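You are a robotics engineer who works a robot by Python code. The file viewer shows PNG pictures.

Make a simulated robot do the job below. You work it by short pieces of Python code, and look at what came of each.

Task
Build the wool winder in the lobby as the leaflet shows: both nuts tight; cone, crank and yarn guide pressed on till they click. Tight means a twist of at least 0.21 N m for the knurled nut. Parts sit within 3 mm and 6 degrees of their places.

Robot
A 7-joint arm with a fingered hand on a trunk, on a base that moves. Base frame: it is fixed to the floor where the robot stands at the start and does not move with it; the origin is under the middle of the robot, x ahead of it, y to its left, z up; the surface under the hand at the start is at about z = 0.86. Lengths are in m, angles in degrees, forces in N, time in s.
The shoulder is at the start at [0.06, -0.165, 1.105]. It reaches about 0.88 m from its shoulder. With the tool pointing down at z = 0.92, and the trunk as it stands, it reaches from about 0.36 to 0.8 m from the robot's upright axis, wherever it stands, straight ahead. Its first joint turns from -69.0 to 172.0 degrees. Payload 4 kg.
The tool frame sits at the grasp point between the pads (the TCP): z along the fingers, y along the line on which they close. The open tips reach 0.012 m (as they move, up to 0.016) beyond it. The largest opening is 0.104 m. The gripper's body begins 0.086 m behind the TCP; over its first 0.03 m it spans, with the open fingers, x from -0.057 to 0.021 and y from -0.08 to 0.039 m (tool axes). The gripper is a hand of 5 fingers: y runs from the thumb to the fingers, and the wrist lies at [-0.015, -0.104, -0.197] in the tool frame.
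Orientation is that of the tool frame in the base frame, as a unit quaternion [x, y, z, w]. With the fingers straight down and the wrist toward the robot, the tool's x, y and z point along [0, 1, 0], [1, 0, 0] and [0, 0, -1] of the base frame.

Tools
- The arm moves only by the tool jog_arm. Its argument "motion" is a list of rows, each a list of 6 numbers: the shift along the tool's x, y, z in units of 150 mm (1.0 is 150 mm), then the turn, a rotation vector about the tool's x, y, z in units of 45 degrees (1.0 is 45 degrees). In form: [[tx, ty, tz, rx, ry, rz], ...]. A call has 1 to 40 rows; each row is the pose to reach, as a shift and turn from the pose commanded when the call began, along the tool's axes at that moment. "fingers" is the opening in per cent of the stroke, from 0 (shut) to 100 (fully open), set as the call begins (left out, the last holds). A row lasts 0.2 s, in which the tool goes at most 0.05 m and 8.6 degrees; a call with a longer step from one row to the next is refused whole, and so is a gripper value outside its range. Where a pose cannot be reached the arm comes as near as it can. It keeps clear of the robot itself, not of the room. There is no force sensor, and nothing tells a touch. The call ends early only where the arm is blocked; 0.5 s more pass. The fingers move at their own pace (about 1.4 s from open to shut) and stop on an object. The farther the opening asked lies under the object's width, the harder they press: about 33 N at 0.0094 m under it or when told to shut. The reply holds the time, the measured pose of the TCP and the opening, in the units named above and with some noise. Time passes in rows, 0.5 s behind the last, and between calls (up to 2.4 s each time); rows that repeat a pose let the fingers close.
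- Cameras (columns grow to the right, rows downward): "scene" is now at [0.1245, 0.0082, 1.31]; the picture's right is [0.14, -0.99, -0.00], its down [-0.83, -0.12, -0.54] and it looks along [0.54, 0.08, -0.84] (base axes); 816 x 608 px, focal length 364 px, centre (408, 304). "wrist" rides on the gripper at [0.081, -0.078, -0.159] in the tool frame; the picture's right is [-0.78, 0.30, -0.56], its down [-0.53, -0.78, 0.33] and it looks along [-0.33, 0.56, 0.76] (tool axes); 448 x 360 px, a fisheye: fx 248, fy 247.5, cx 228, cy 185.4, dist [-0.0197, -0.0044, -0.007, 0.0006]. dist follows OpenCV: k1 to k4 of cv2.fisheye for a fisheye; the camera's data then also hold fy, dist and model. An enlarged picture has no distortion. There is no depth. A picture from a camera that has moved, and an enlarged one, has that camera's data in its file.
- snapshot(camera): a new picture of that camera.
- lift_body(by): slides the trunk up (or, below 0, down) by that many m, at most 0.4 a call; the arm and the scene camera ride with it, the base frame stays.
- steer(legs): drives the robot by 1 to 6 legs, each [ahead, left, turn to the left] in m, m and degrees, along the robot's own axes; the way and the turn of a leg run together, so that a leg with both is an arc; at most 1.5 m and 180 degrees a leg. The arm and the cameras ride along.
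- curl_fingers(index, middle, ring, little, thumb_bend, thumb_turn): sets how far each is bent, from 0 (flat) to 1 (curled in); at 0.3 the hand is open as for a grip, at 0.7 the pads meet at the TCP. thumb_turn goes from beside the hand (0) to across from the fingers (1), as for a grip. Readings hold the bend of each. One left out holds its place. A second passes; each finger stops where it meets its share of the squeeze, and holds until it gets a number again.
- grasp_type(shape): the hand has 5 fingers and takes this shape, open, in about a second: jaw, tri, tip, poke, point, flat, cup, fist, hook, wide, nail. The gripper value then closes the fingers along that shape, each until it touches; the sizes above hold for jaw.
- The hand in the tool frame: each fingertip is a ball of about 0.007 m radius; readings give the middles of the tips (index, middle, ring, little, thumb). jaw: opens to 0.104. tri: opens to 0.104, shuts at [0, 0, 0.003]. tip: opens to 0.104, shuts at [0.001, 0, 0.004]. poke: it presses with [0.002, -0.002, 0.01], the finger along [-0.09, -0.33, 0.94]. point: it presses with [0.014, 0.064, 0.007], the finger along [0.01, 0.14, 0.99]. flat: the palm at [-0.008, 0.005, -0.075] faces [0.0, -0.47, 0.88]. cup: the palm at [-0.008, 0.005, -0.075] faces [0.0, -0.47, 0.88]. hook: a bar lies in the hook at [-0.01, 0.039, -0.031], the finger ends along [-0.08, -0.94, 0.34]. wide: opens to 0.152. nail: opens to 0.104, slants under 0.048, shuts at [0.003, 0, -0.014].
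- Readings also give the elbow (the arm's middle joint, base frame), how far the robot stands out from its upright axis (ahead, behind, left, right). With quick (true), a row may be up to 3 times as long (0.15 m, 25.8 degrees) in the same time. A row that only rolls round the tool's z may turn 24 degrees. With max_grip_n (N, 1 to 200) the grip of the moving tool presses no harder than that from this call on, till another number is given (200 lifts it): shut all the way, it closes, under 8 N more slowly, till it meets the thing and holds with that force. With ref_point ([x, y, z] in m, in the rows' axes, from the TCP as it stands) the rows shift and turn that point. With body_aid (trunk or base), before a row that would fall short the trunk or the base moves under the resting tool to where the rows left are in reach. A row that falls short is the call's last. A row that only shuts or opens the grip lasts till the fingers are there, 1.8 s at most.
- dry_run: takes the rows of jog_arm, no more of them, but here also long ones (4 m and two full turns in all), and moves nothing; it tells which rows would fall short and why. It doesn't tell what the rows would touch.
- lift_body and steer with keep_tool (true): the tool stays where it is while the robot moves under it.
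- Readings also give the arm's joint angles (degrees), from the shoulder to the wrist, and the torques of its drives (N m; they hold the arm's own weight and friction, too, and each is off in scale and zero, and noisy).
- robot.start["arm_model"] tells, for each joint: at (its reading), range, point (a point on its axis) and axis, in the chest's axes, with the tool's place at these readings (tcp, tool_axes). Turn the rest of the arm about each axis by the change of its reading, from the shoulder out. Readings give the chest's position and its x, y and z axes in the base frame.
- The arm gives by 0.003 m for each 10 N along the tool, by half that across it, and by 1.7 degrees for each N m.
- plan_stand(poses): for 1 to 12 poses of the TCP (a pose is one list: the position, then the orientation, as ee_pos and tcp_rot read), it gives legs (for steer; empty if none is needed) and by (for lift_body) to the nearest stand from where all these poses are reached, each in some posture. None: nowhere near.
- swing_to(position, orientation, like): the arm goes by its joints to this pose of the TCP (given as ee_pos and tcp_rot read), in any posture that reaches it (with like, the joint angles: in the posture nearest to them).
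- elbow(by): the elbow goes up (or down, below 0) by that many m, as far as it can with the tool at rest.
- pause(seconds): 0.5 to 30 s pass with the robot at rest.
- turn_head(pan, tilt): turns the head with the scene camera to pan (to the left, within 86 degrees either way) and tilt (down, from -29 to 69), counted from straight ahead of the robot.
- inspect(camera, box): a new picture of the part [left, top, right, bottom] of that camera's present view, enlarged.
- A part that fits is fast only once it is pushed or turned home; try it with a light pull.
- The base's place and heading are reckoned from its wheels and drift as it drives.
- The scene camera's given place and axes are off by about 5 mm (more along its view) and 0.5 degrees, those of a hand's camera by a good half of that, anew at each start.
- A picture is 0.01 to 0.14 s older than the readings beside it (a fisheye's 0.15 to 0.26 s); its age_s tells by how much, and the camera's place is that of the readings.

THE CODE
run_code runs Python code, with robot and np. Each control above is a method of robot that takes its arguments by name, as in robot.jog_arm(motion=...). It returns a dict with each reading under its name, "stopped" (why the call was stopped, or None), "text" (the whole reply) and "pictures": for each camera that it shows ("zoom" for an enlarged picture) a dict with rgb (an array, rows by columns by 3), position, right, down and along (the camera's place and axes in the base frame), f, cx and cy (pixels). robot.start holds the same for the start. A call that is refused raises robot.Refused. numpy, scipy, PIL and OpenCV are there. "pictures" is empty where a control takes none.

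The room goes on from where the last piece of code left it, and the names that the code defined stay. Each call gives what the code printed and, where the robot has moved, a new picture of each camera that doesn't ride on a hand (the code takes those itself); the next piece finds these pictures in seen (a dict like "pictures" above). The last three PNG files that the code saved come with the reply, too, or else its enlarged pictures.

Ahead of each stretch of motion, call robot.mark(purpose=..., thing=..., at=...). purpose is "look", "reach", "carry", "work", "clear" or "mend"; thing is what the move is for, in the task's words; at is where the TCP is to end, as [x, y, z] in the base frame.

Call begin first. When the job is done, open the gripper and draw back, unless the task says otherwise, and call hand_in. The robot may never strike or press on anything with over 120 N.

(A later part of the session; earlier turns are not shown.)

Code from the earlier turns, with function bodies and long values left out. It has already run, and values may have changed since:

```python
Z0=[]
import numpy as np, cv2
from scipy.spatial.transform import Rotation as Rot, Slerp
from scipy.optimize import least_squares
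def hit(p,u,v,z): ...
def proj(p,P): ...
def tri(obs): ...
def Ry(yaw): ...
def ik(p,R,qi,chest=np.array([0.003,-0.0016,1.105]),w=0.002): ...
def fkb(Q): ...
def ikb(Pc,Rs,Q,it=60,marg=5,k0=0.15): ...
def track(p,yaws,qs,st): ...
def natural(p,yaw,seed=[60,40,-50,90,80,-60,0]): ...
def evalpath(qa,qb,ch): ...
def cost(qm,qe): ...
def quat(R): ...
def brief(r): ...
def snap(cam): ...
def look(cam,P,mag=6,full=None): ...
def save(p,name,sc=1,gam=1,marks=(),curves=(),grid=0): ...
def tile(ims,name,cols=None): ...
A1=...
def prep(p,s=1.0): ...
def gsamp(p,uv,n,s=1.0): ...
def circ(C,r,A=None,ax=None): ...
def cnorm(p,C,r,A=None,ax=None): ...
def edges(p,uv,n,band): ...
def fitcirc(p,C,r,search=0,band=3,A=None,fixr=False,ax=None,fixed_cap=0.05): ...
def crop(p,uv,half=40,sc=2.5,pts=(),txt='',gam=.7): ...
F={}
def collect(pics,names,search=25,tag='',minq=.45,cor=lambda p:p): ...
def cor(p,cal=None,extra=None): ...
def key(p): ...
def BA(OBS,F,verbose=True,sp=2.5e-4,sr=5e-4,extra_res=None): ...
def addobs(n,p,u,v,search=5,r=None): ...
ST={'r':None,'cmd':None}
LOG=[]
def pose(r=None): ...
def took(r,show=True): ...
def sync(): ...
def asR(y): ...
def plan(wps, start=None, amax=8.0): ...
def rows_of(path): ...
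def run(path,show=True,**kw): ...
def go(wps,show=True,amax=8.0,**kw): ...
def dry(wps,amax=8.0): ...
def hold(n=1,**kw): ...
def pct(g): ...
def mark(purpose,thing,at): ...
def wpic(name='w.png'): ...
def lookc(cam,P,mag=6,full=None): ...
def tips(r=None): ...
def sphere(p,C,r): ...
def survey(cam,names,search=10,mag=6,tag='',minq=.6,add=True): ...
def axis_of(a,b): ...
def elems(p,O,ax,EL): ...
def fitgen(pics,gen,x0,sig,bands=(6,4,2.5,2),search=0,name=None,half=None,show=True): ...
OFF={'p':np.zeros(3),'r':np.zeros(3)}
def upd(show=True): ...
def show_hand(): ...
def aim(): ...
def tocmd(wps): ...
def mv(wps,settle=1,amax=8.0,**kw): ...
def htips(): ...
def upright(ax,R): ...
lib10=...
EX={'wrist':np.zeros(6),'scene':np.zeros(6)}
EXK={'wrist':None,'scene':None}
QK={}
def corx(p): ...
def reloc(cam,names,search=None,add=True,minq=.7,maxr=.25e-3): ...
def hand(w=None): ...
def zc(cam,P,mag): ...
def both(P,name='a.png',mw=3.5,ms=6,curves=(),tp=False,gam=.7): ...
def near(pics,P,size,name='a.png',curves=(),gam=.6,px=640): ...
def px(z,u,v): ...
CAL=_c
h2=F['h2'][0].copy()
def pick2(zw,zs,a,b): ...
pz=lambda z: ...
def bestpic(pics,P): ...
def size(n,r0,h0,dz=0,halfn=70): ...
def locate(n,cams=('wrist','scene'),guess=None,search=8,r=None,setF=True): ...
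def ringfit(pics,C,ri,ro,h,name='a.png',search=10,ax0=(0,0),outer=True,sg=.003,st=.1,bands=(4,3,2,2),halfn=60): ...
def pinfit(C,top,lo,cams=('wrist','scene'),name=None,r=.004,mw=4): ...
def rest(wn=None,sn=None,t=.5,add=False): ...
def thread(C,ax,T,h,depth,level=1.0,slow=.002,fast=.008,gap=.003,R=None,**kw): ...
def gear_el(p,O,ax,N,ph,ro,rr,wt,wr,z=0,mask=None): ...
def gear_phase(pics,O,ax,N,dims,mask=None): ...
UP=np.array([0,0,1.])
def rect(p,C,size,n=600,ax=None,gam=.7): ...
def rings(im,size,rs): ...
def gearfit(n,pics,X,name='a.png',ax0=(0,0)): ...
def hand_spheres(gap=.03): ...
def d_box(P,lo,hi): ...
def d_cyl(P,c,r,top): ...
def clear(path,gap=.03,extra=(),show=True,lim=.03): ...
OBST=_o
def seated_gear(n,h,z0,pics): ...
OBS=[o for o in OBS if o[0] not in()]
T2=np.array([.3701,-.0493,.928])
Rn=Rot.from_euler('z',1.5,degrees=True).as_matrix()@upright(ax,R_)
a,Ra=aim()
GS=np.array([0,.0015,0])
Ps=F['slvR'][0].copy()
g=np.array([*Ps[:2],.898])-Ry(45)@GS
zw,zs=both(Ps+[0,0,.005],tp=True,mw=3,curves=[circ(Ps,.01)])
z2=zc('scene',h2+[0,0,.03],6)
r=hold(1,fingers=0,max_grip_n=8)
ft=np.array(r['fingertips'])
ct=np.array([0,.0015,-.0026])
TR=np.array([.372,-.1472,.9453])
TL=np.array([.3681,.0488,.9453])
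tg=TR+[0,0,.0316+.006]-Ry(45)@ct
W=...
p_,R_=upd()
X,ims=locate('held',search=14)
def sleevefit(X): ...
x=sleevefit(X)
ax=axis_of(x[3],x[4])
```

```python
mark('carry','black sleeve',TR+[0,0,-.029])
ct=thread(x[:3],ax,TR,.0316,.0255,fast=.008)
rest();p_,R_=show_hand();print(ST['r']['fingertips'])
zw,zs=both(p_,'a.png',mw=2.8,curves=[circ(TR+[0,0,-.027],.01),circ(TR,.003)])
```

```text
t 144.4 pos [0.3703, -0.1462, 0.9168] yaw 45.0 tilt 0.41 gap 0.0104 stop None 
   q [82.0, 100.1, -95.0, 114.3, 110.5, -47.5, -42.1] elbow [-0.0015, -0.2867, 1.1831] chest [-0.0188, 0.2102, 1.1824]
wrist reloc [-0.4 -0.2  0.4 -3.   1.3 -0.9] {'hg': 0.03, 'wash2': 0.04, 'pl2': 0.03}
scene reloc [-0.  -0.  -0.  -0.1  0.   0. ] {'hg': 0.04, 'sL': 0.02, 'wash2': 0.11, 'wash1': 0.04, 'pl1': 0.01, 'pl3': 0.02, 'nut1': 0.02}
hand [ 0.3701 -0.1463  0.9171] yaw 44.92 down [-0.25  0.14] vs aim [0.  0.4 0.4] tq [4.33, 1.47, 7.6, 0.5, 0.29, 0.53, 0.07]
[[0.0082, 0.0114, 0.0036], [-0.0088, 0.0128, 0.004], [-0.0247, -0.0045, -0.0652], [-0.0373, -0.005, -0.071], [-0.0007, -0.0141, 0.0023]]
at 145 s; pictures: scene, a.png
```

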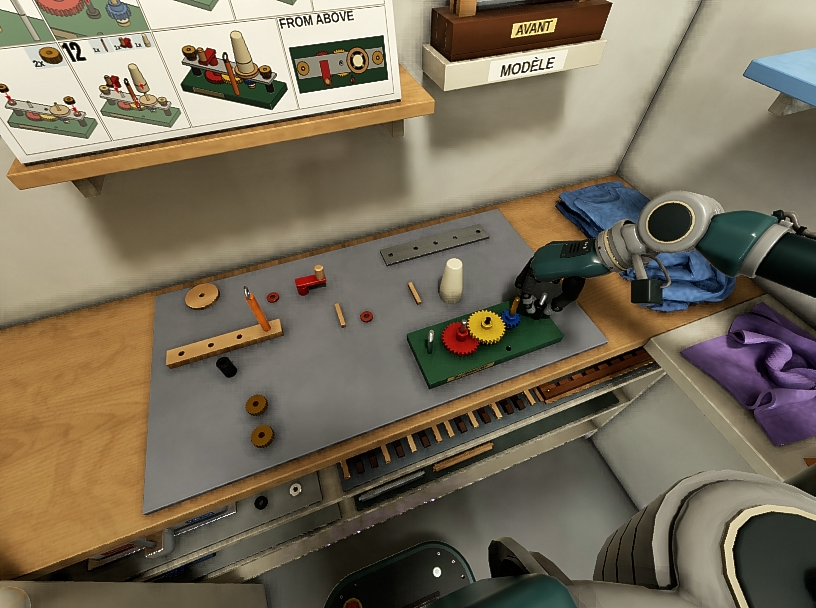

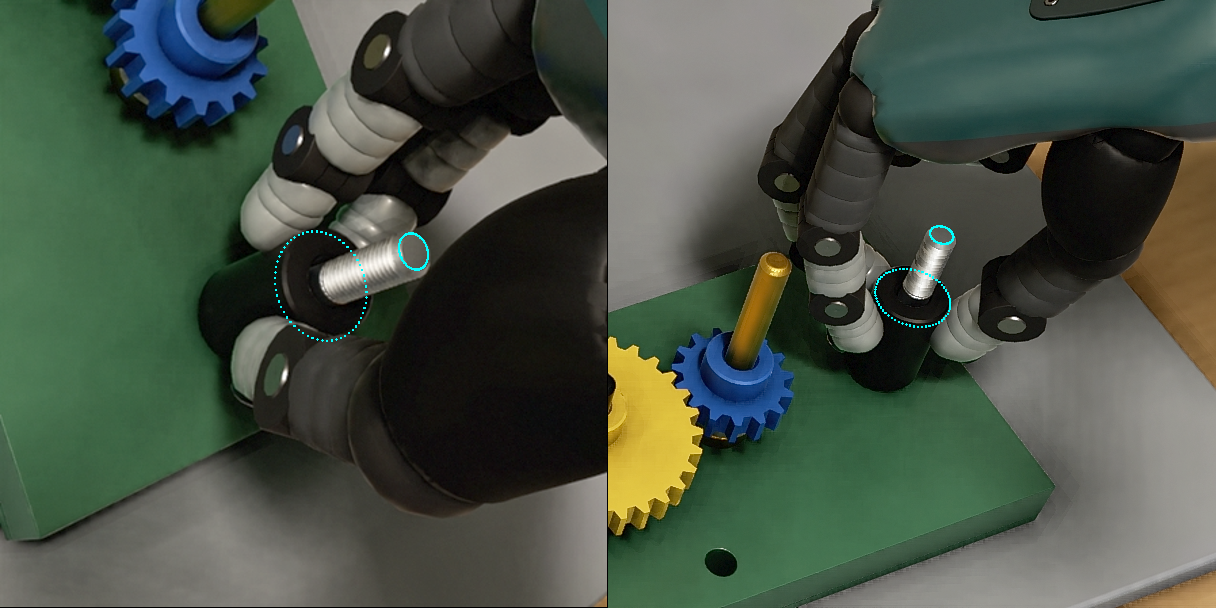

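```python
del OBST['slvR'],OBST['stick']
a,Ra=aim();Ps=F['slvL'][0].copy();GS=np.array([-.0003,.0012,0])
g=np.array([*Ps[:2],.898])-Ry(45)@GS
W=[(a+[0,0,.075],45,.03,.02),([.41,.27,.995],45,.05,.05),([.44,.35,.97],45,.035,.02),(g+[0,0,.03],45,.025,.01),(g+[0,0,.022],45,.008)];clear(plan(W+[(g,45,.01)]),.033)
mark('clear','black sleeve',a+[0,0,.05])
hold(1,fingers=pct(.033),show=False)
mark('reach','black sleeve',g)
OFF['p']=np.array([0,0,0.]);OFF['r']=np.zeros(3)
mv(W,settle=0)
tile(rest(['slvL','rk','nut1','nut2','disc','wash1']),'c.png',8);upd()
zw,zs=both(Ps+[0,0,.005],tp=True,mw=3,curves=[circ(Ps,.01)])
```

```text
clearance mm (row, sphere): {'guide': (28, 16, 36), 'ring': (19, 18, 15), 'slvL': (4, 18, 25), 'h3': (22, 0, 24), 'sR': (11, 0, 25)} of 19
t 150.7 pos [0.4492, 0.3529, 0.9211] yaw 45.1 tilt 0.16 gap 0.0322 stop None 
   q [83.1, 20.5, -93.6, 109.9, 52.9, -61.9, 53.2] elbow [0.3611, -0.0505, 1.1393] chest [-0.0179, 0.2157, 1.1806]
wrist reloc [-1.7  0.7 -0.3 -1.  -1.3  0.3] {'slvL': 0.03, 'nut1': 0.04, 'nut2': 0.02}
scene reloc [ 0.  -0.   0.1 -0.   0.  -0.1] {'hg': 0.02, 'sL': 0.01, 'wash2': 0.07, 'nut1': 0.04}
hand [0.4485 0.3546 0.92  ] yaw 44.87 down [-0.05 -0.  ] off [-1.2  0.2  0. ] [-0.    0.05 -0.13]
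at 151 s; pictures: scene, c.png, a.png
```

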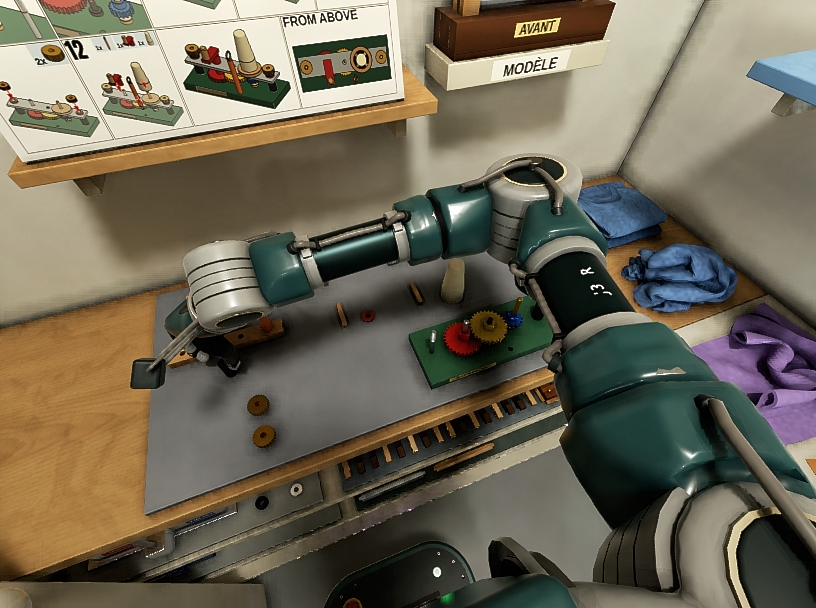

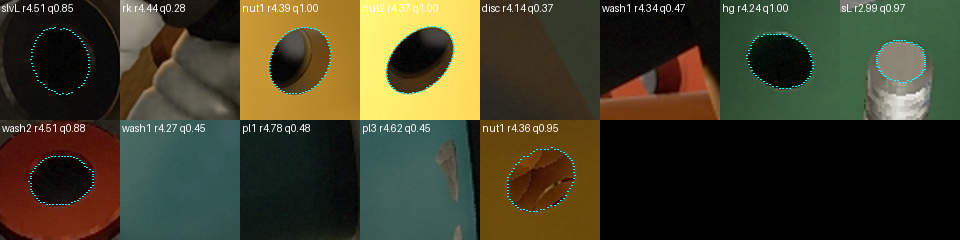

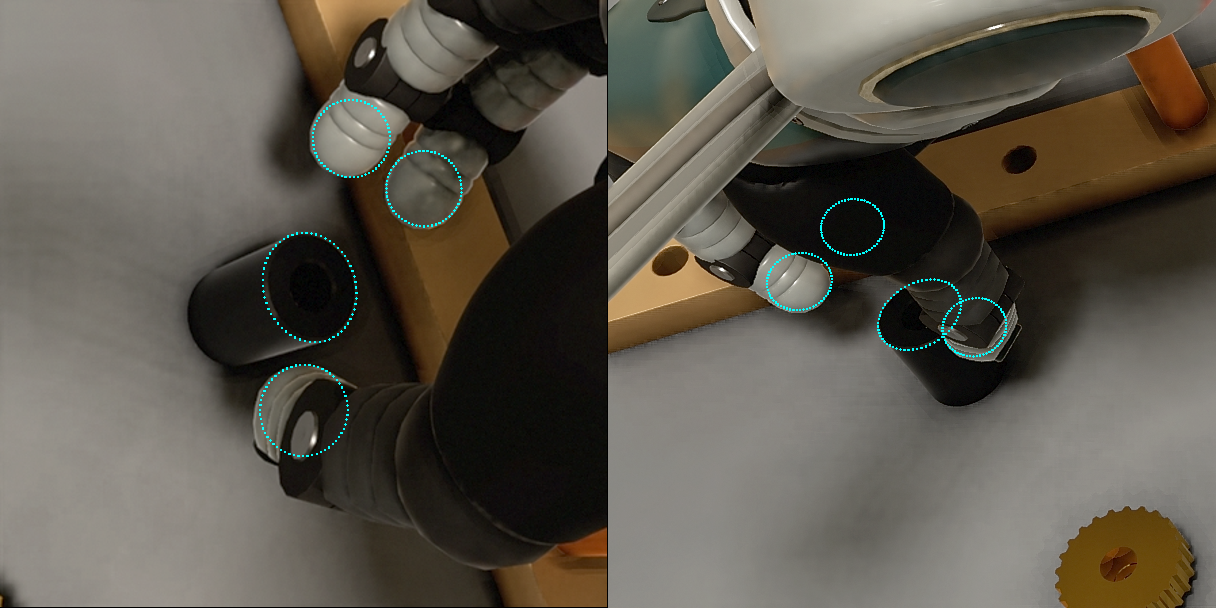

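```python
mv([(g+[0,0,.003],45,.012),(g,45,.003)],settle=0,show=False)
r=hold(1,fingers=0,max_grip_n=8);ft=np.array(r['fingertips']);print(ft[[0,1,4]]);assert ft[0,1]-ft[4,1]>.02
del OBST['slvL']
ct=np.array([-.0005,.0012,-.003])
tg=TL+[0,0,.0316+.006]-Ry(45)@ct
W=[(g+[0,0,.008],45,.008),(g+[-.03,-.01,.08],45,.03,.035),(tg+[0,0.01,.018],45,.045,.02),(tg+[0,0,.003],45,.012),(tg,45,.003)];clear(plan(W),.02,extra=[(0,0,.02,.011)])
mark('carry','black sleeve',tg)
mv(W,settle=0);print(ST['r']['fingertips'])
WN=['hg','wash2','wash1','pl1','pl2','nut1','nut2','rk'];SN=['hg','sR','wash2','wash1','pl1','pl3','nut1']
rest();p_,R_=upd()
F['held']=[p_+R_@ct,.00452]
X,ims=locate('held',search=14);print('in hand',R_.T@(X-p_),'vs top',(X-TL)*1e3)
x=sleevefit(X);ax=axis_of(x[3],x[4]);print('bottom vs top',(x[:3]-ax*.0316-TL)*1e3)
```

```text
t 153.9 pos [0.4502, 0.3529, 0.8983] yaw 45.1 tilt 0.16 gap 0.0117 stop None 
   q [80.7, 20.3, -94.8, 108.6, 50.1, -60.3, 53.2] elbow [0.3603, -0.0481, 1.1271] chest [-0.018, 0.2156, 1.1806]
[[ 0.0089  0.0135  0.0029]
 [-0.0089  0.0112  0.0046]
 [ 0.     -0.0139  0.0022]]
clearance mm (row, sphere): {'guide': (28, 0, 36), 'ring': (21, 0, 15), 'sL': (3, 12, 38)} of 13
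t 157.0 pos [0.367, 0.045, 0.9795] yaw 45.1 tilt 0.16 gap 0.0102 stop None 
   q [83.3, 82.8, -85.5, 137.4, 80.5, -52.9, 12.2] elbow [0.1001, -0.2836, 1.1858] chest [-0.0188, 0.2121, 1.1893]
[[0.0086, 0.0138, 0.0041], [-0.0089, 0.0112, 0.0046], [-0.0253, -0.0045, -0.0654], [-0.0364, -0.0066, -0.0698], [-0.0012, -0.0147, 0.0028]]
wrist reloc [-0.2  1.8  0.4  2.4 -1.1 -0.4] {'wash2': 0.09, 'wash1': 0.35, 'nut1': 0.23, 'nut2': 0.05, 'rk': 0.44}
scene reloc [ 0.1  0.1 -0.   0.1 -0.1  0.1] {'hg': 0.05, 'sR': 0.07, 'wash2': 0.07, 'wash1': 0.04, 'pl1': 0.04, 'pl3': 0.03, 'nut1': 0.01}
hand [0.3684 0.0472 0.9787] yaw 45.06 down [0.08 0.13] off [ 0.3 -1.  -1.2] [ 0.13 -0.03 -0.08]
  held wrist [0.3683 0.0477 0.9817] r 4.45 q 0.73
  held scene [0.3682 0.0484 0.9817] r 4.52 q 0.70
  held [0.3696 0.0477 0.9797] [0.12 0.12]
in hand [-0.0005  0.0013 -0.001 ] vs top [ 1.5125 -1.103  34.3841]
fit [ 0.3695  0.0477  0.9799  0.0252 -0.0147] sd [0.12 0.04 0.16 3.26 2.05] q [np.float64(0.61), np.float64(0.59)]
lean [ 1.4425 -0.8408]
bottom vs top [ 0.5779 -0.596   3.0377]
at 157 s; pictures: scene, a.png
```

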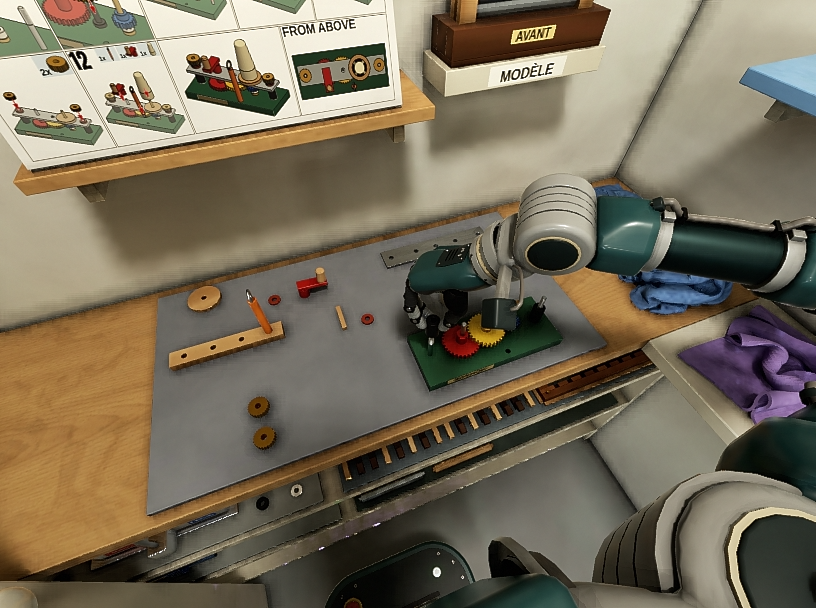

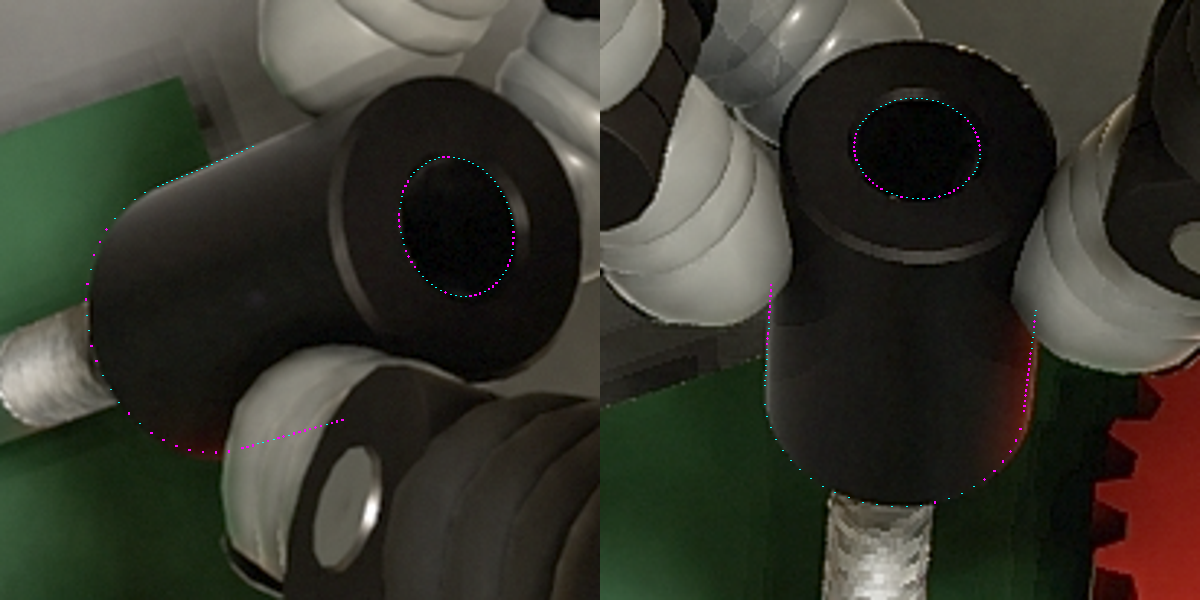

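```python
lib13=r'''
CORN={}
def fitcorner(p,C,dirs,search=8,L=(.003,.022)):
    def el(C):
        UV=[];N=[]
        for d in dirs:
            uv=proj(p,C+np.linspace(*L,30)[:,None]*d);t=uv[-1]-uv[0];t/=np.linalg.norm(t);UV.append(uv);N.append(np.tile([t[1],-t[0]],(30,1)))
        return np.concatenate(UV),np.concatenate(N)
    C=np.array(C,float);uv,n=el(C);o=np.arange(-search,search+1.);O=np.stack(np.meshgrid(o,o),-1).reshape(-1,2)
    sc=np.sqrt(np.minimum(gsamp(p,uv[None]+O[:,None],n[None],1.2),.06)).mean(1);C=hit(p,*(proj(p,C)+O[sc.argmax()]),C[2])
    for it in range(3):
        uv,n=el(C);E,ok,g=edges(p,uv,n,2.5)
        if ok.sum()<20: return None
        s=least_squares(lambda x:((el([x[0],x[1],C[2]]*np.ones(3))[0]-E)*n).sum(1)[ok],C[:2],loss='cauchy',f_scale=.5,x_scale=1e-3);C[:2]=s.x
    good=np.zeros(60,bool);good[ok]=np.abs(s.fun)<.6
    return dict(C=C,r=0.,uv=proj(p,C),q=min(good[:30].mean(),good[30:].mean()),E=E[ok])
_fitcirc=fitcirc
def fitfeat(p,n,search):
    return fitcorner(p,F[n][0],CORN[n],search) if n in CORN else fitcirc(p,F[n][0],F[n][1],search)
'''
open('lib13.py','w').write(lib13);exec(lib13)
_e,_k,_q=EX,EXK,QK
exec(lib10.replace("f=fitcirc(pc,F[n][0],F[n][1],search)","f=fitfeat(pc,n,search)").replace("hf=int(max(30,.9*np.ptp(f['E'],axis=0).max()));ims.append(crop(z,f['uv'],hf,60/hf,f['E'] if ok","hf=int(max(30,.9*np.ptp(f['E'],axis=0).max()));ims.append(crop(z,f['uv'],hf,60/hf,f['E'] if ok"))
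EX,EXK,QK=_e,_k,_q
ey=(F['sL'][0]-F['sR'][0]);ey[2]=0;ey/=np.linalg.norm(ey);ex=np.cross(ey,UP);print(ex,ey,np.degrees(np.arctan2(ex[1],ex[0])))
ims=[]
for n,(i,u,v),(j,u2,v2),d in (('cBL',(7,118,86),(0,243,246),(-ex,-ey)),('cBR',(8,613,158),(1,505,154),(-ex,ey)),('cFL',(7,51,454),(0,382,549),(ex,-ey)),('cFR',(8,661,553),(1,699,408),(ex,ey))):
    ob=[]
    for p,uu,vv in ((cor(Z0[i]),u,v),(cor(A1[j]),u2,v2)):
        f=fitcorner(p,hit(p,uu,vv,.8867),d,3);ob.append((p,*f['uv']));ims.append(crop(p,f['uv'],80,1,f['E'],'%.2f'%f['q']))
    X_,e=tri(ob);print(n,X_,e*1e3,(X_-h2)@ex,(X_-h2)@ey);F[n]=[X_,0.];CORN[n]=d
tile(ims,'b.png')
tile(reloc('wrist',['cBL','cFL','cBR','cFR','hg','wash2','nut1','nut2','wash1','rk'],add=False),'c.png')
```

```text
[ 0.9998  0.0194 -0.    ] [-0.0194  0.9998  0.    ] 1.1130488407324641
cBL [0.4123 0.0716 0.8869] [0.0254 0.0254] 0.04472523745383408 0.11992050762561836
cBR [ 0.4173 -0.1682  0.8867] [0.0035 0.0035] 0.0450632005351558 -0.11993234713959065
cFL [0.3154 0.0697 0.887 ] [0.0174 0.0174] -0.052149512837971465 0.11982684455099112
cFR [ 0.3205 -0.1701  0.8865] [0.0072 0.0072] -0.05177289007042592 -0.1199776857828615
wrist reloc [-1.   1.2  0.1  0.9  0.5 -0.2] {'cFL': 0.11, 'wash2': 0.08, 'nut1': 0.26, 'nut2': 0.04, 'wash1': 0.23, 'rk': 0.65}
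at 157 s; pictures: b.png, c.png
```

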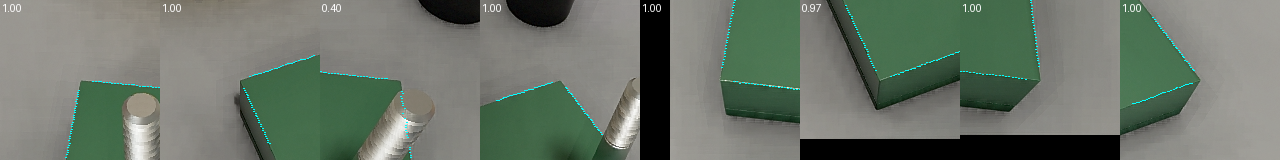

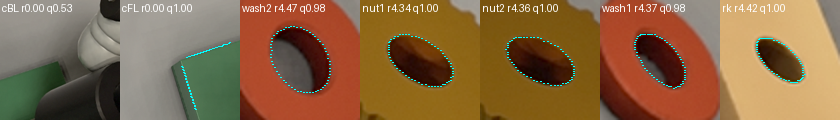

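```python
for n,i,j in (('cBL',7,0),('cBR',8,1),('cFL',7,0),('cFR',8,1)):
    for p in (Z0[i],A1[j]):
        f=fitfeat(cor(p),n,3)
        if f['q']>.6: OBS.append((n,p,f['uv']))
reloc('wrist',['cFL','wash2','nut1','nut2','wash1','rk','disc'],add=True)
reloc('scene',['cFL','cBL','cFR','cBR','hg','sR','wash2','nut1','nut2','wash1','rk','disc','pl1','pl2','pl3','pl4','pl5'],add=True)
OBS=[o for o in OBS if o[0]!='sR']
Fold={n:F[n][0].copy() for n in F};CAL0={k:v.copy() for k,v in CAL.items()}
KK=BA(OBS,F,False,extra_res=lambda X:np.concatenate([(X[n]-Fold[n])/5e-5 for n in('h1','h3','sL','hg')]))
print({n:((F[n][0]-Fold[n])*1e3).round(2).tolist() for n in F if np.linalg.norm(F[n][0]-Fold[n])>1.5e-4})
WN=['cFL','cBL','cFR','cBR','hg','wash2','wash1','pl1','pl2','nut1','nut2','rk'];SN=['cFL','cBL','cFR','hg','wash2','wash1','pl1','pl3','nut1']
rest(t=0);p_,R_=upd()
X,ims=locate('held',search=8);print('in hand',R_.T@(X-p_),'vs top',(X-TL)*1e3)
x=sleevefit(X);ax=axis_of(x[3],x[4]);print('bottom vs top',(x[:3]-ax*.0316-TL)*1e3)
```

```text
wrist reloc [-0.9  1.2  0.1  0.9  0.5 -0.1] {'cFL': 0.11, 'wash2': 0.08, 'nut1': 0.25, 'nut2': 0.04, 'wash1': 0.24, 'rk': 0.65}
scene reloc [ 0.  -0.  -0.1 -0.1  0.1 -0. ] {'cFL': 0.04, 'cFR': 0.26, 'hg': 0.03, 'sR': 0.14, 'wash2': 0.06, 'nut1': 0.01, 'nut2': 0.01, 'wash1': 0.07, 'rk': 0.05, 'disc': 0.02, 'pl1': 0.04, 'pl2': 0.09, 'pl3': 0.04, 'pl4': 0.02, 'pl5': 0.05}
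rms 0.23 scene [ 4.9  0.6  1.  -3.4 -1.2 -0.4] +- [0.5 0.6 0.4 1.1 0.8 0.7] 
 wrist [-1.4 -0.1 -3.   3.  -0.8  3.2] +- [0.4 0.4 0.4 1.  1.2 0.7] pre [-1.7 -1.2  0.6] pose rms [0.39 0.44 0.54 0.83 0.36 0.43]
{'disc': [-0.28, -0.27, 0.59], 'blue': [-0.23, -0.18, 0.5], 'wash1': [-0.01, -0.03, 0.23], 'wash2': [0.01, -0.02, 0.19], 'red': [-0.05, -0.03, 0.25], 'yellow': [-0.08, -0.0, 0.24], 'slvR': [-0.08, 0.0, 0.14], 'nut1': [-0.0, 0.01, 0.2], 'pl1': [-0.32, 0.01, 0.47], 'pl2': [-0.19, -0.02, 0.37], 'pl3': [-0.09, -0.03, 0.27], 'pl4': [-0.14, -0.0, 0.31], 'pl5': [-0.2, 0.03, 0.36], 'rk': [0.82, 0.27, -0.77], 'cFR': [0.24, -0.24, -0.58]}
wrist reloc [-0.7  0.7 -0.  -0.   0.6  0. ] {'cFL': 0.07, 'wash2': 0.04, 'wash1': 0.05, 'nut1': 0.04, 'nut2': 0.06, 'rk': 0.11}
scene reloc [-0.1 -0.  -0.1 -0.1  0.2 -0.1] {'cFL': 0.04, 'cFR': 0.07, 'hg': 0.02, 'wash2': 0.03, 'wash1': 0.04, 'pl1': 0.02, 'pl3': 0.02, 'nut1': 0.01}
hand [0.3678 0.0477 0.9792] yaw 44.92 down [ 0.15 -0.03] off [-0.2 -0.4 -0.7] [-0.03 -0.1  -0.21]
  held wrist [0.3695 0.0483 0.9797] r 4.53 q 0.83
  held scene [0.3696 0.0478 0.9797] r 4.57 q 0.83
  held [0.3686 0.0483 0.9811] [0.08 0.08]
in hand [-0.0001  0.0009 -0.002 ] vs top [ 0.4587 -0.528  35.8281]
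fit [ 0.3686  0.0482  0.9811  0.0185 -0.0145] sd [0.12 0.05 0.17 2.99 2.11] q [np.float64(0.65), np.float64(0.66)]
lean [ 1.0578 -0.8289]
bottom vs top [-0.1172 -0.173   4.238 ]
at 157 s; pictures: a.png
```

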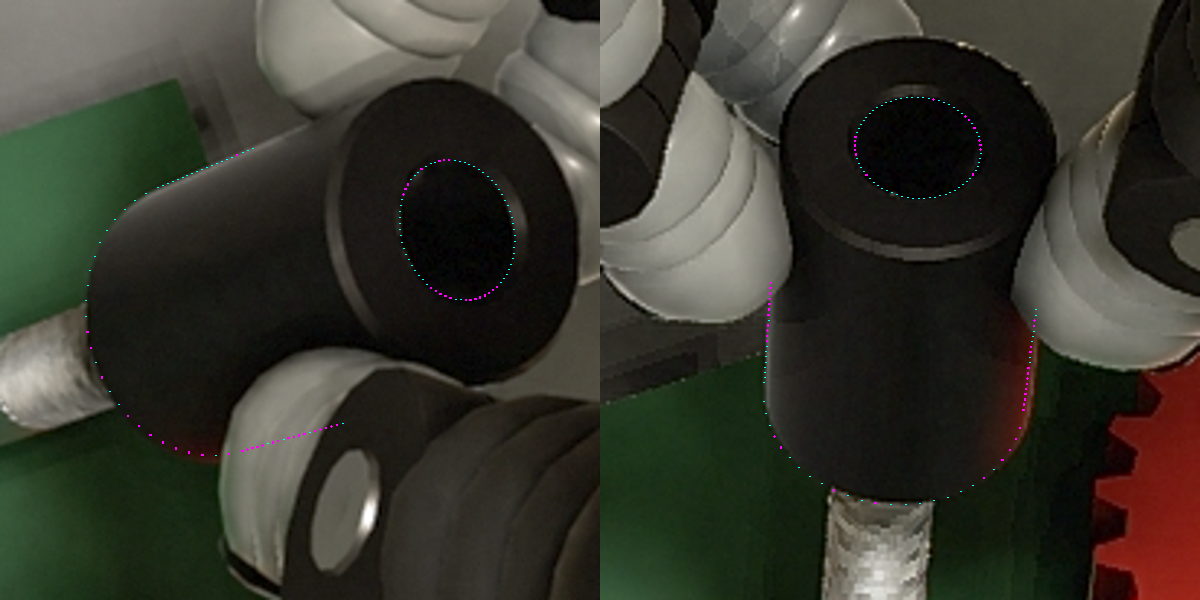

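```python
F['cFR'][0]=Fold['cFR'].copy();OBS=[o for o in OBS if not(o[0]=='cFR' and not any(o[1] is p for p in Z0+A1))]
mark('carry','black sleeve',TL+[0,0,-.028])
ct=thread(x[:3],ax,TL,.0316,.0255,fast=.008)
rest();p_,R_=show_hand();print(ST['r']['fingertips'])
zw,zs=both(p_,'a.png',mw=2.8,curves=[circ(TL+[0,0,-.027],.01),circ(TL,.003)])
PL=np.array([F['pl%d'%i][0] for i in range(1,6)]);u=PL[0]-PL[4];u/=np.linalg.norm(u);print('plate holes along',(PL-PL[2])@u,'dir',np.degrees(np.arctan2(-u[0],u[1])),PL[2])
z=zc('scene',PL[2],4.5);nx=np.cross(u,UP)
save(z,'b.png',1.4,.7,curves=[np.array([PL[2]+s*nx*.02+t*u+[0,0,dz] for t in np.linspace(-.113,.113,40)]) for s,dz in((1,0),(-1,0),(-1,-.0055))]);
```

```text
t 160.2 pos [0.3677, 0.0476, 0.9176] yaw 45.0 tilt 1.42 gap 0.0102 stop None 
   q [74.7, 81.4, -90.4, 136.6, 65.7, -45.3, 16.2] elbow [0.1072, -0.283, 1.1693] chest [-0.0188, 0.2121, 1.1893]
wrist reloc [ 0.   1.6 -0.6  2.   0.6  0.6] {'cFL': 0.04, 'wash2': 0.03, 'wash1': 0.02, 'nut1': 0.18, 'nut2': 0.13, 'rk': 0.04}
scene reloc [-0.1 -0.1 -0.  -0.1  0.2 -0.2] {'cFL': 0.05, 'cFR': 0.17, 'hg': 0.06, 'wash2': 0.06, 'wash1': 0.07, 'pl1': 0.05, 'pl3': 0.04, 'nut1': 0.03}
hand [0.3677 0.048  0.9178] yaw 44.93 down [ 1.3  -0.94] vs aim [ 0.3 -0.3  0. ] tq [7.1, 2.42, 6.27, 1.1, -0.37, 0.65, 0.07]
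[[0.0086, 0.0138, 0.0041], [-0.0089, 0.0112, 0.0046], [-0.0253, -0.0045, -0.0654], [-0.0364, -0.0066, -0.0698], [-0.0012, -0.0147, 0.0028]]
plate holes along [ 0.0981  0.044   0.     -0.044  -0.098 ] dir 0.8995780475287705 [ 0.6095 -0.0621  0.8748]
at 161 s; pictures: scene, a.png, b.png
```

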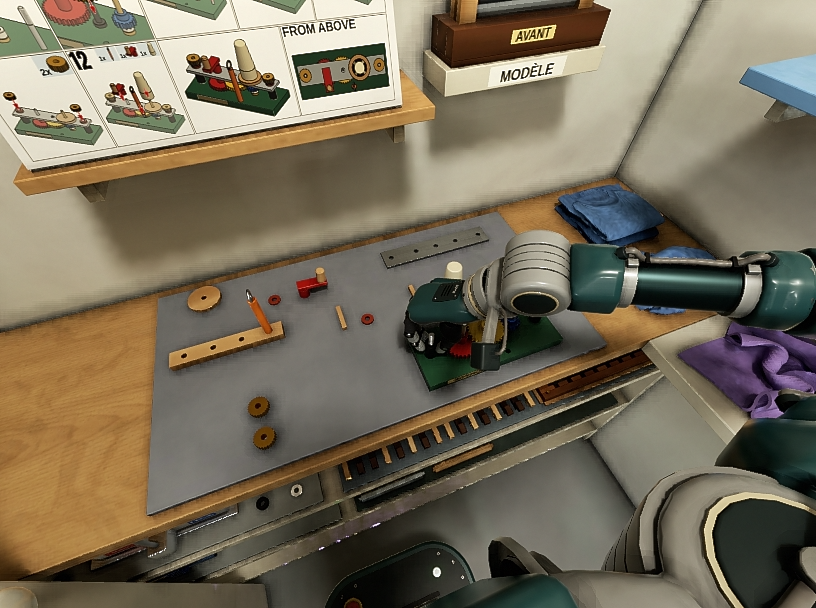

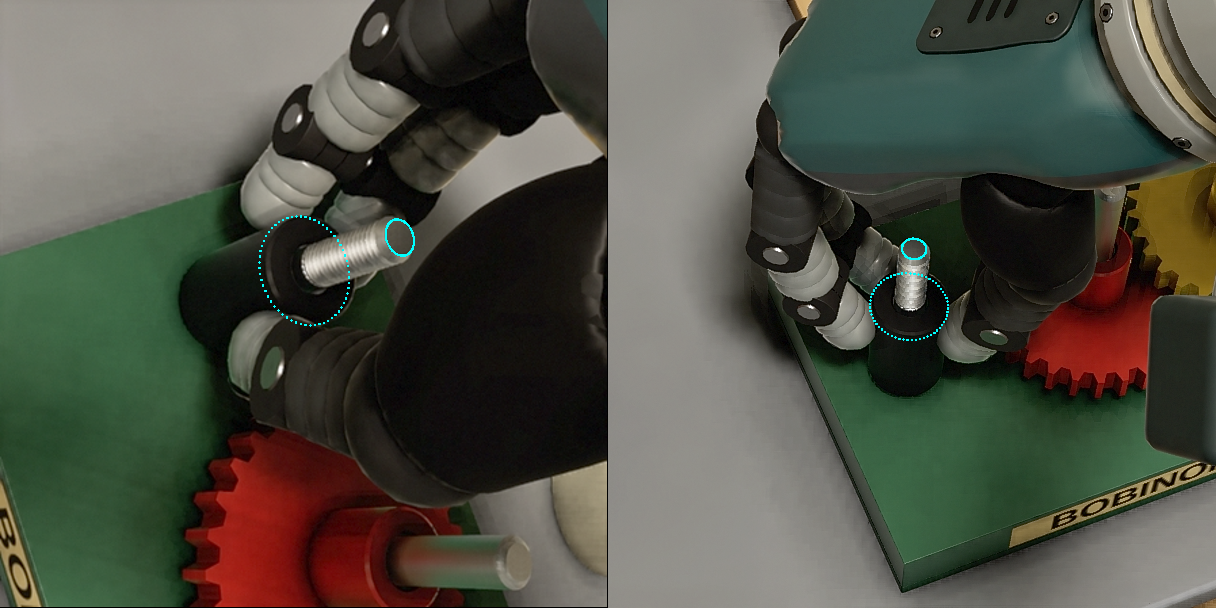

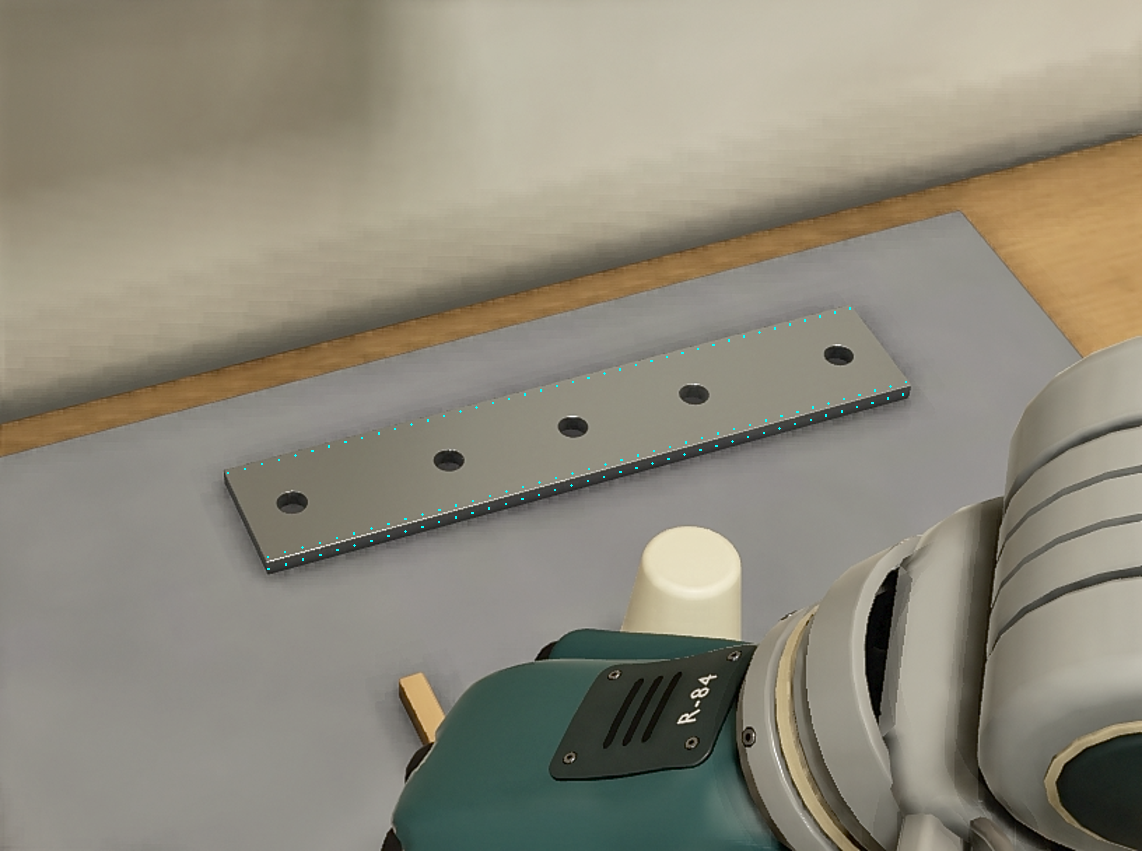

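```python
a,Ra=aim();Pp=PL[2].copy();YP=0.9
mark('clear','black sleeve',a+[0,0,.06])
hold(1,fingers=pct(.032),show=False)
W=[(a+[0,0,.055],45,.03,.02),(a+[.035,-.005,.085],35,.035)];clear(plan(W),.033)
mv(W,settle=0,show=False)
r=took(robot.grasp_type(shape='nail'),False);print(r['fingertips'],r['finger_gap'],r['bend'])
tg=np.array([*Pp[:2],.91])
W=[([.56,-.062,.995],YP,.04,.04),(tg+[0,0,.01],YP,.03,.01),(tg,YP,.01)];clear(plan(W),.05);dry(tocmd(W))
mark('reach','top plate',tg)
mv(W,settle=0,fingers=pct(.048))
rest(['pl1','pl2','pl3','pl4','pl5','wash2','cBL','cBR']);p_,R_=upd();print(ST['r']['fingertips'],ST['r']['bend'],ST['r']['finger_gap'])
zw,zs=both(p_+[0,0,.0],None,mw=2.4)
save(zw,'a.png',2,.6,curves=[sphere(zw,t,.007) for t in htips()]);save(zs,'b.png',1.4,.6,curves=[sphere(zs,t,.007) for t in htips()]);
```

```text
clearance mm (row, sphere): {'sL': (11, 0, 25), 'h1': (27, 0, 20)} of 4
[[0.0009, 0.059, 0.0021], [-0.0088, -0.0044, -0.0442], [-0.0253, -0.0074, -0.0552], [-0.0374, -0.008, -0.0618], [0.0001, -0.0598, 0.0027]] 0.1037 [0.3, 0.92, 0.95, 0.96, 0.33, 0.97]
clearance mm (row, sphere): {'wall': (20, 8, 23), 'cone': (28, 3, 21)} of 9
every row is in reach
fingertips at the last pose, as now bent (base frame): [[0.669, -0.06, 0.908], [0.606, -0.072, 0.955], [0.603, -0.088, 0.965], [0.602, -0.1, 0.972], [0.551, -0.064, 0.908]]
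t 167.5 pos [0.609, -0.0622, 0.9098] yaw 1.3 tilt 0.26 gap 0.0486 stop None 
   q [78.9, 59.5, -87.8, 91.9, 60.9, -52.7, 40.6] elbow [0.2224, -0.2316, 1.1516] chest [-0.0173, 0.2121, 1.1891]
wrist reloc [-1.7 -0.8 -0.6  1.  -1.7 -0.1] {'pl1': 0.04, 'pl2': 0.04, 'pl3': 0.03, 'pl4': 0.02}
scene reloc [ 0.  -0.1 -0.1 -0.2 -0.  -0. ] {'cFL': 0.03, 'cBL': 0.02, 'cFR': 0.01, 'hg': 0.04, 'wash2': 0.06, 'wash1': 0.02, 'pl1': 0.04, 'pl3': 0.04, 'nut1': 0.03}
hand [ 0.6102 -0.0613  0.9111] yaw 1.28 down [-0.37 -0.08] off [0.5 0.4 0.4] [-0.11  0.27  0.16]
[[0.0013, 0.0312, -0.0139], [-0.0096, -0.0041, -0.0473], [-0.0253, -0.0074, -0.0552], [-0.036, -0.008, -0.0622], [0.0007, -0.032, -0.0136]] [0.59, 0.93, 0.95, 0.96, 0.38, 1.0] 0.0486
at 168 s; pictures: scene, a.png, b.png
```

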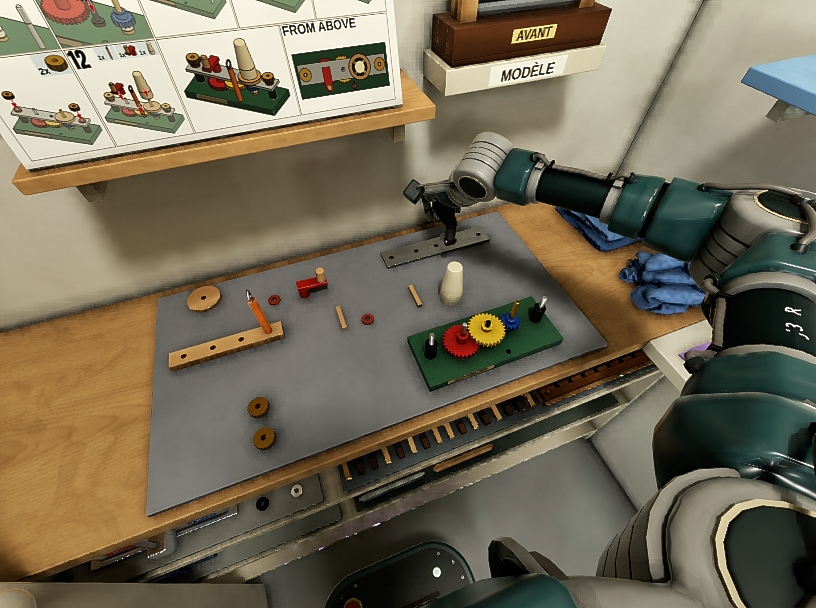

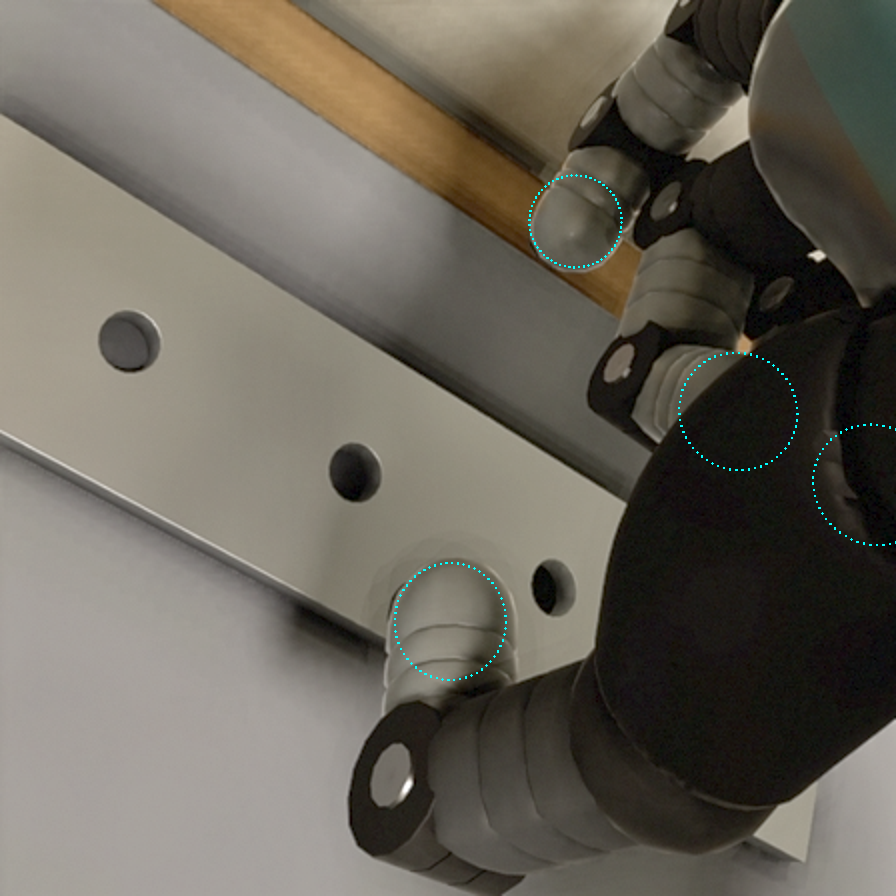

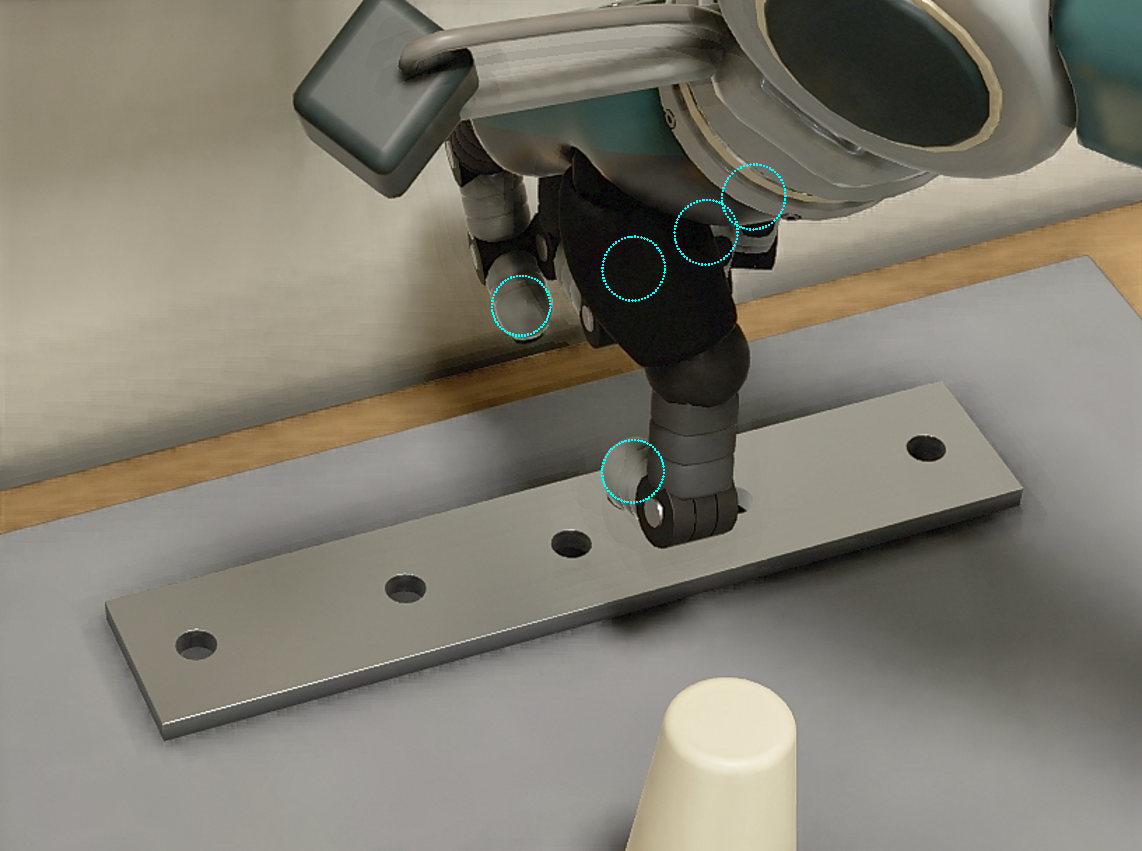

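```python
GN=np.array([.001,-.0004,0]);g=np.array([*Pp[:2],.8655])-Ry(YP)@GN
mark('reach','top plate',g)
mv([(g+[0,0,.016],YP,.014),(g+[0,0,.004],YP,.005),(g,YP,.002)],settle=0)
PN=['pl1','pl2','pl3','pl4','pl5','wash2','cBL','cBR']
rest(PN);p_,R_=show_hand();print(ST['r']['fingertips'],ST['r']['finger_gap'])
zw,zs=both(Pp,None,mw=2.6)
near([zw,zs],Pp,.1,'a.png',gam=.55);
```

```text
t 170.1 pos [0.6084, -0.0642, 0.8647] yaw 0.8 tilt 0.11 gap 0.0486 stop None 
   q [73.8, 58.3, -88.4, 89.8, 55.9, -48.0, 43.7] elbow [0.2254, -0.2279, 1.1361] chest [-0.0173, 0.2122, 1.1891]
wrist reloc [-1.9 -0.6 -0.9  0.4 -1.  -0.1] {'pl2': 0.05, 'pl3': 0.03}
scene reloc [ 0.  -0.1  0.  -0.2  0.1  0. ] {'cFL': 0.01, 'cBL': 0.03, 'cFR': 0.03, 'hg': 0.02, 'wash2': 0.07, 'wash1': 0.05, 'pl1': 0.02, 'pl3': 0.04, 'nut1': 0.01}
hand [ 0.61   -0.0625  0.8642] yaw 0.83 down [ 0.09 -0.11] vs aim [ 0.1  0.7 -1.3] tq [12.92, 2.36, 7.46, -0.05, -0.51, 0.3, -0.06]
[[0.0013, 0.0312, -0.0139], [-0.0096, -0.0041, -0.0473], [-0.0253, -0.0074, -0.0552], [-0.036, -0.008, -0.0622], [0.0004, -0.032, -0.0141]] 0.0486
at 171 s; pictures: scene, a.png
```

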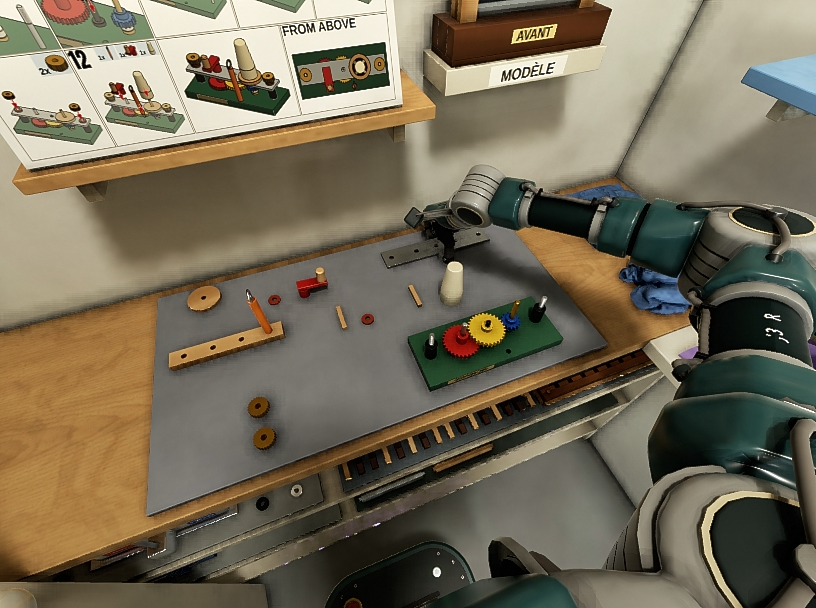

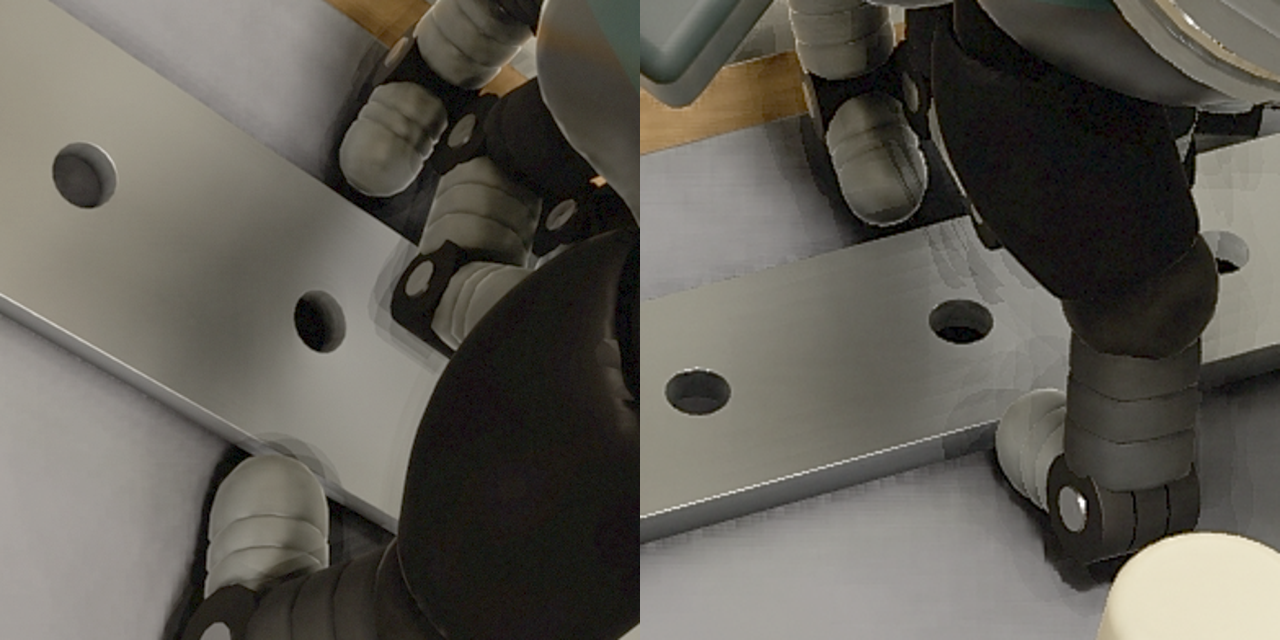

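```python
print([l['joint torques'] for l in LOG[-4:]])
g=g+[0,-.0003,-.0015]
r=mv([(g,YP,.002)],settle=0);print(r['joint torques'],r['fingertips'][0],r['fingertips'][4],ST['cmd'][0])
r=hold(1,fingers=0,max_grip_n=15);print(r['joint torques'],r['fingertips'][0],r['fingertips'][4])
rest(PN,t=0);p_,R_=show_hand()
zw,zs=both(Pp,None,mw=2.6)
near([zw,zs],Pp,.1,'a.png',[circ(Pp,.005),circ(PL[1],.005)],gam=.55);
```

```text
[[14.6, 1.05, 7.93, 0.21, -0.51, 0.38, 0.0], [13.82, 1.05, 8.51, -0.09, -0.54, 0.48, 0.08], [14.29, 2.77, 7.67, 0.66, -0.51, 0.41, -0.01], [12.92, 2.36, 7.46, -0.05, -0.51, 0.3, -0.06]]
t 171.0 pos [0.6086, -0.0647, 0.8645] yaw 0.8 tilt 0.11 gap 0.0486 stop None 
   q [73.7, 58.3, -88.4, 89.6, 56.0, -47.8, 43.6] elbow [0.2254, -0.2279, 1.1361] chest [-0.0176, 0.2124, 1.1891]
[11.95, 2.23, 6.74, -0.29, -0.62, 0.24, -0.04] [0.0013, 0.0312, -0.0139] [0.0004, -0.032, -0.0141] [ 0.6094 -0.0638  0.8636]
t 171.7 pos [0.6105, -0.0637, 0.8642] yaw 0.8 tilt 0.26 gap 0.0403 stop None 
   q [73.7, 58.3, -88.4, 89.5, 55.9, -47.6, 43.6] elbow [0.2254, -0.2279, 1.1361] chest [-0.0173, 0.2123, 1.1891]
[11.6, 2.06, 6.09, 0.78, -0.3, -0.21, 0.01] [0.0013, 0.0261, -0.0148] [0.0002, -0.0305, -0.0149]
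wrist reloc [-1.6  0.7 -0.1 -0.3 -1.1 -0.2] {'pl1': 0.01, 'pl2': 0.01, 'pl3': 0.01}
scene reloc [ 0.  -0.6  0.1 -1.2  0.2  0.3] {'cFL': 0.02, 'cBL': 0.04, 'cFR': 0.12, 'hg': 0.08, 'wash2': 0.17, 'wash1': 0.18, 'pl1': 0.27, 'pl3': 0.3, 'nut1': 0.1}
hand [ 0.6102 -0.0637  0.8638] yaw 0.81 down [ 0.17 -0.16] vs aim [ 0.3 -0.3 -0.2] tq [11.6, 2.06, 6.09, 0.78, -0.3, -0.21, 0.01]
at 172 s; pictures: scene, a.png
```

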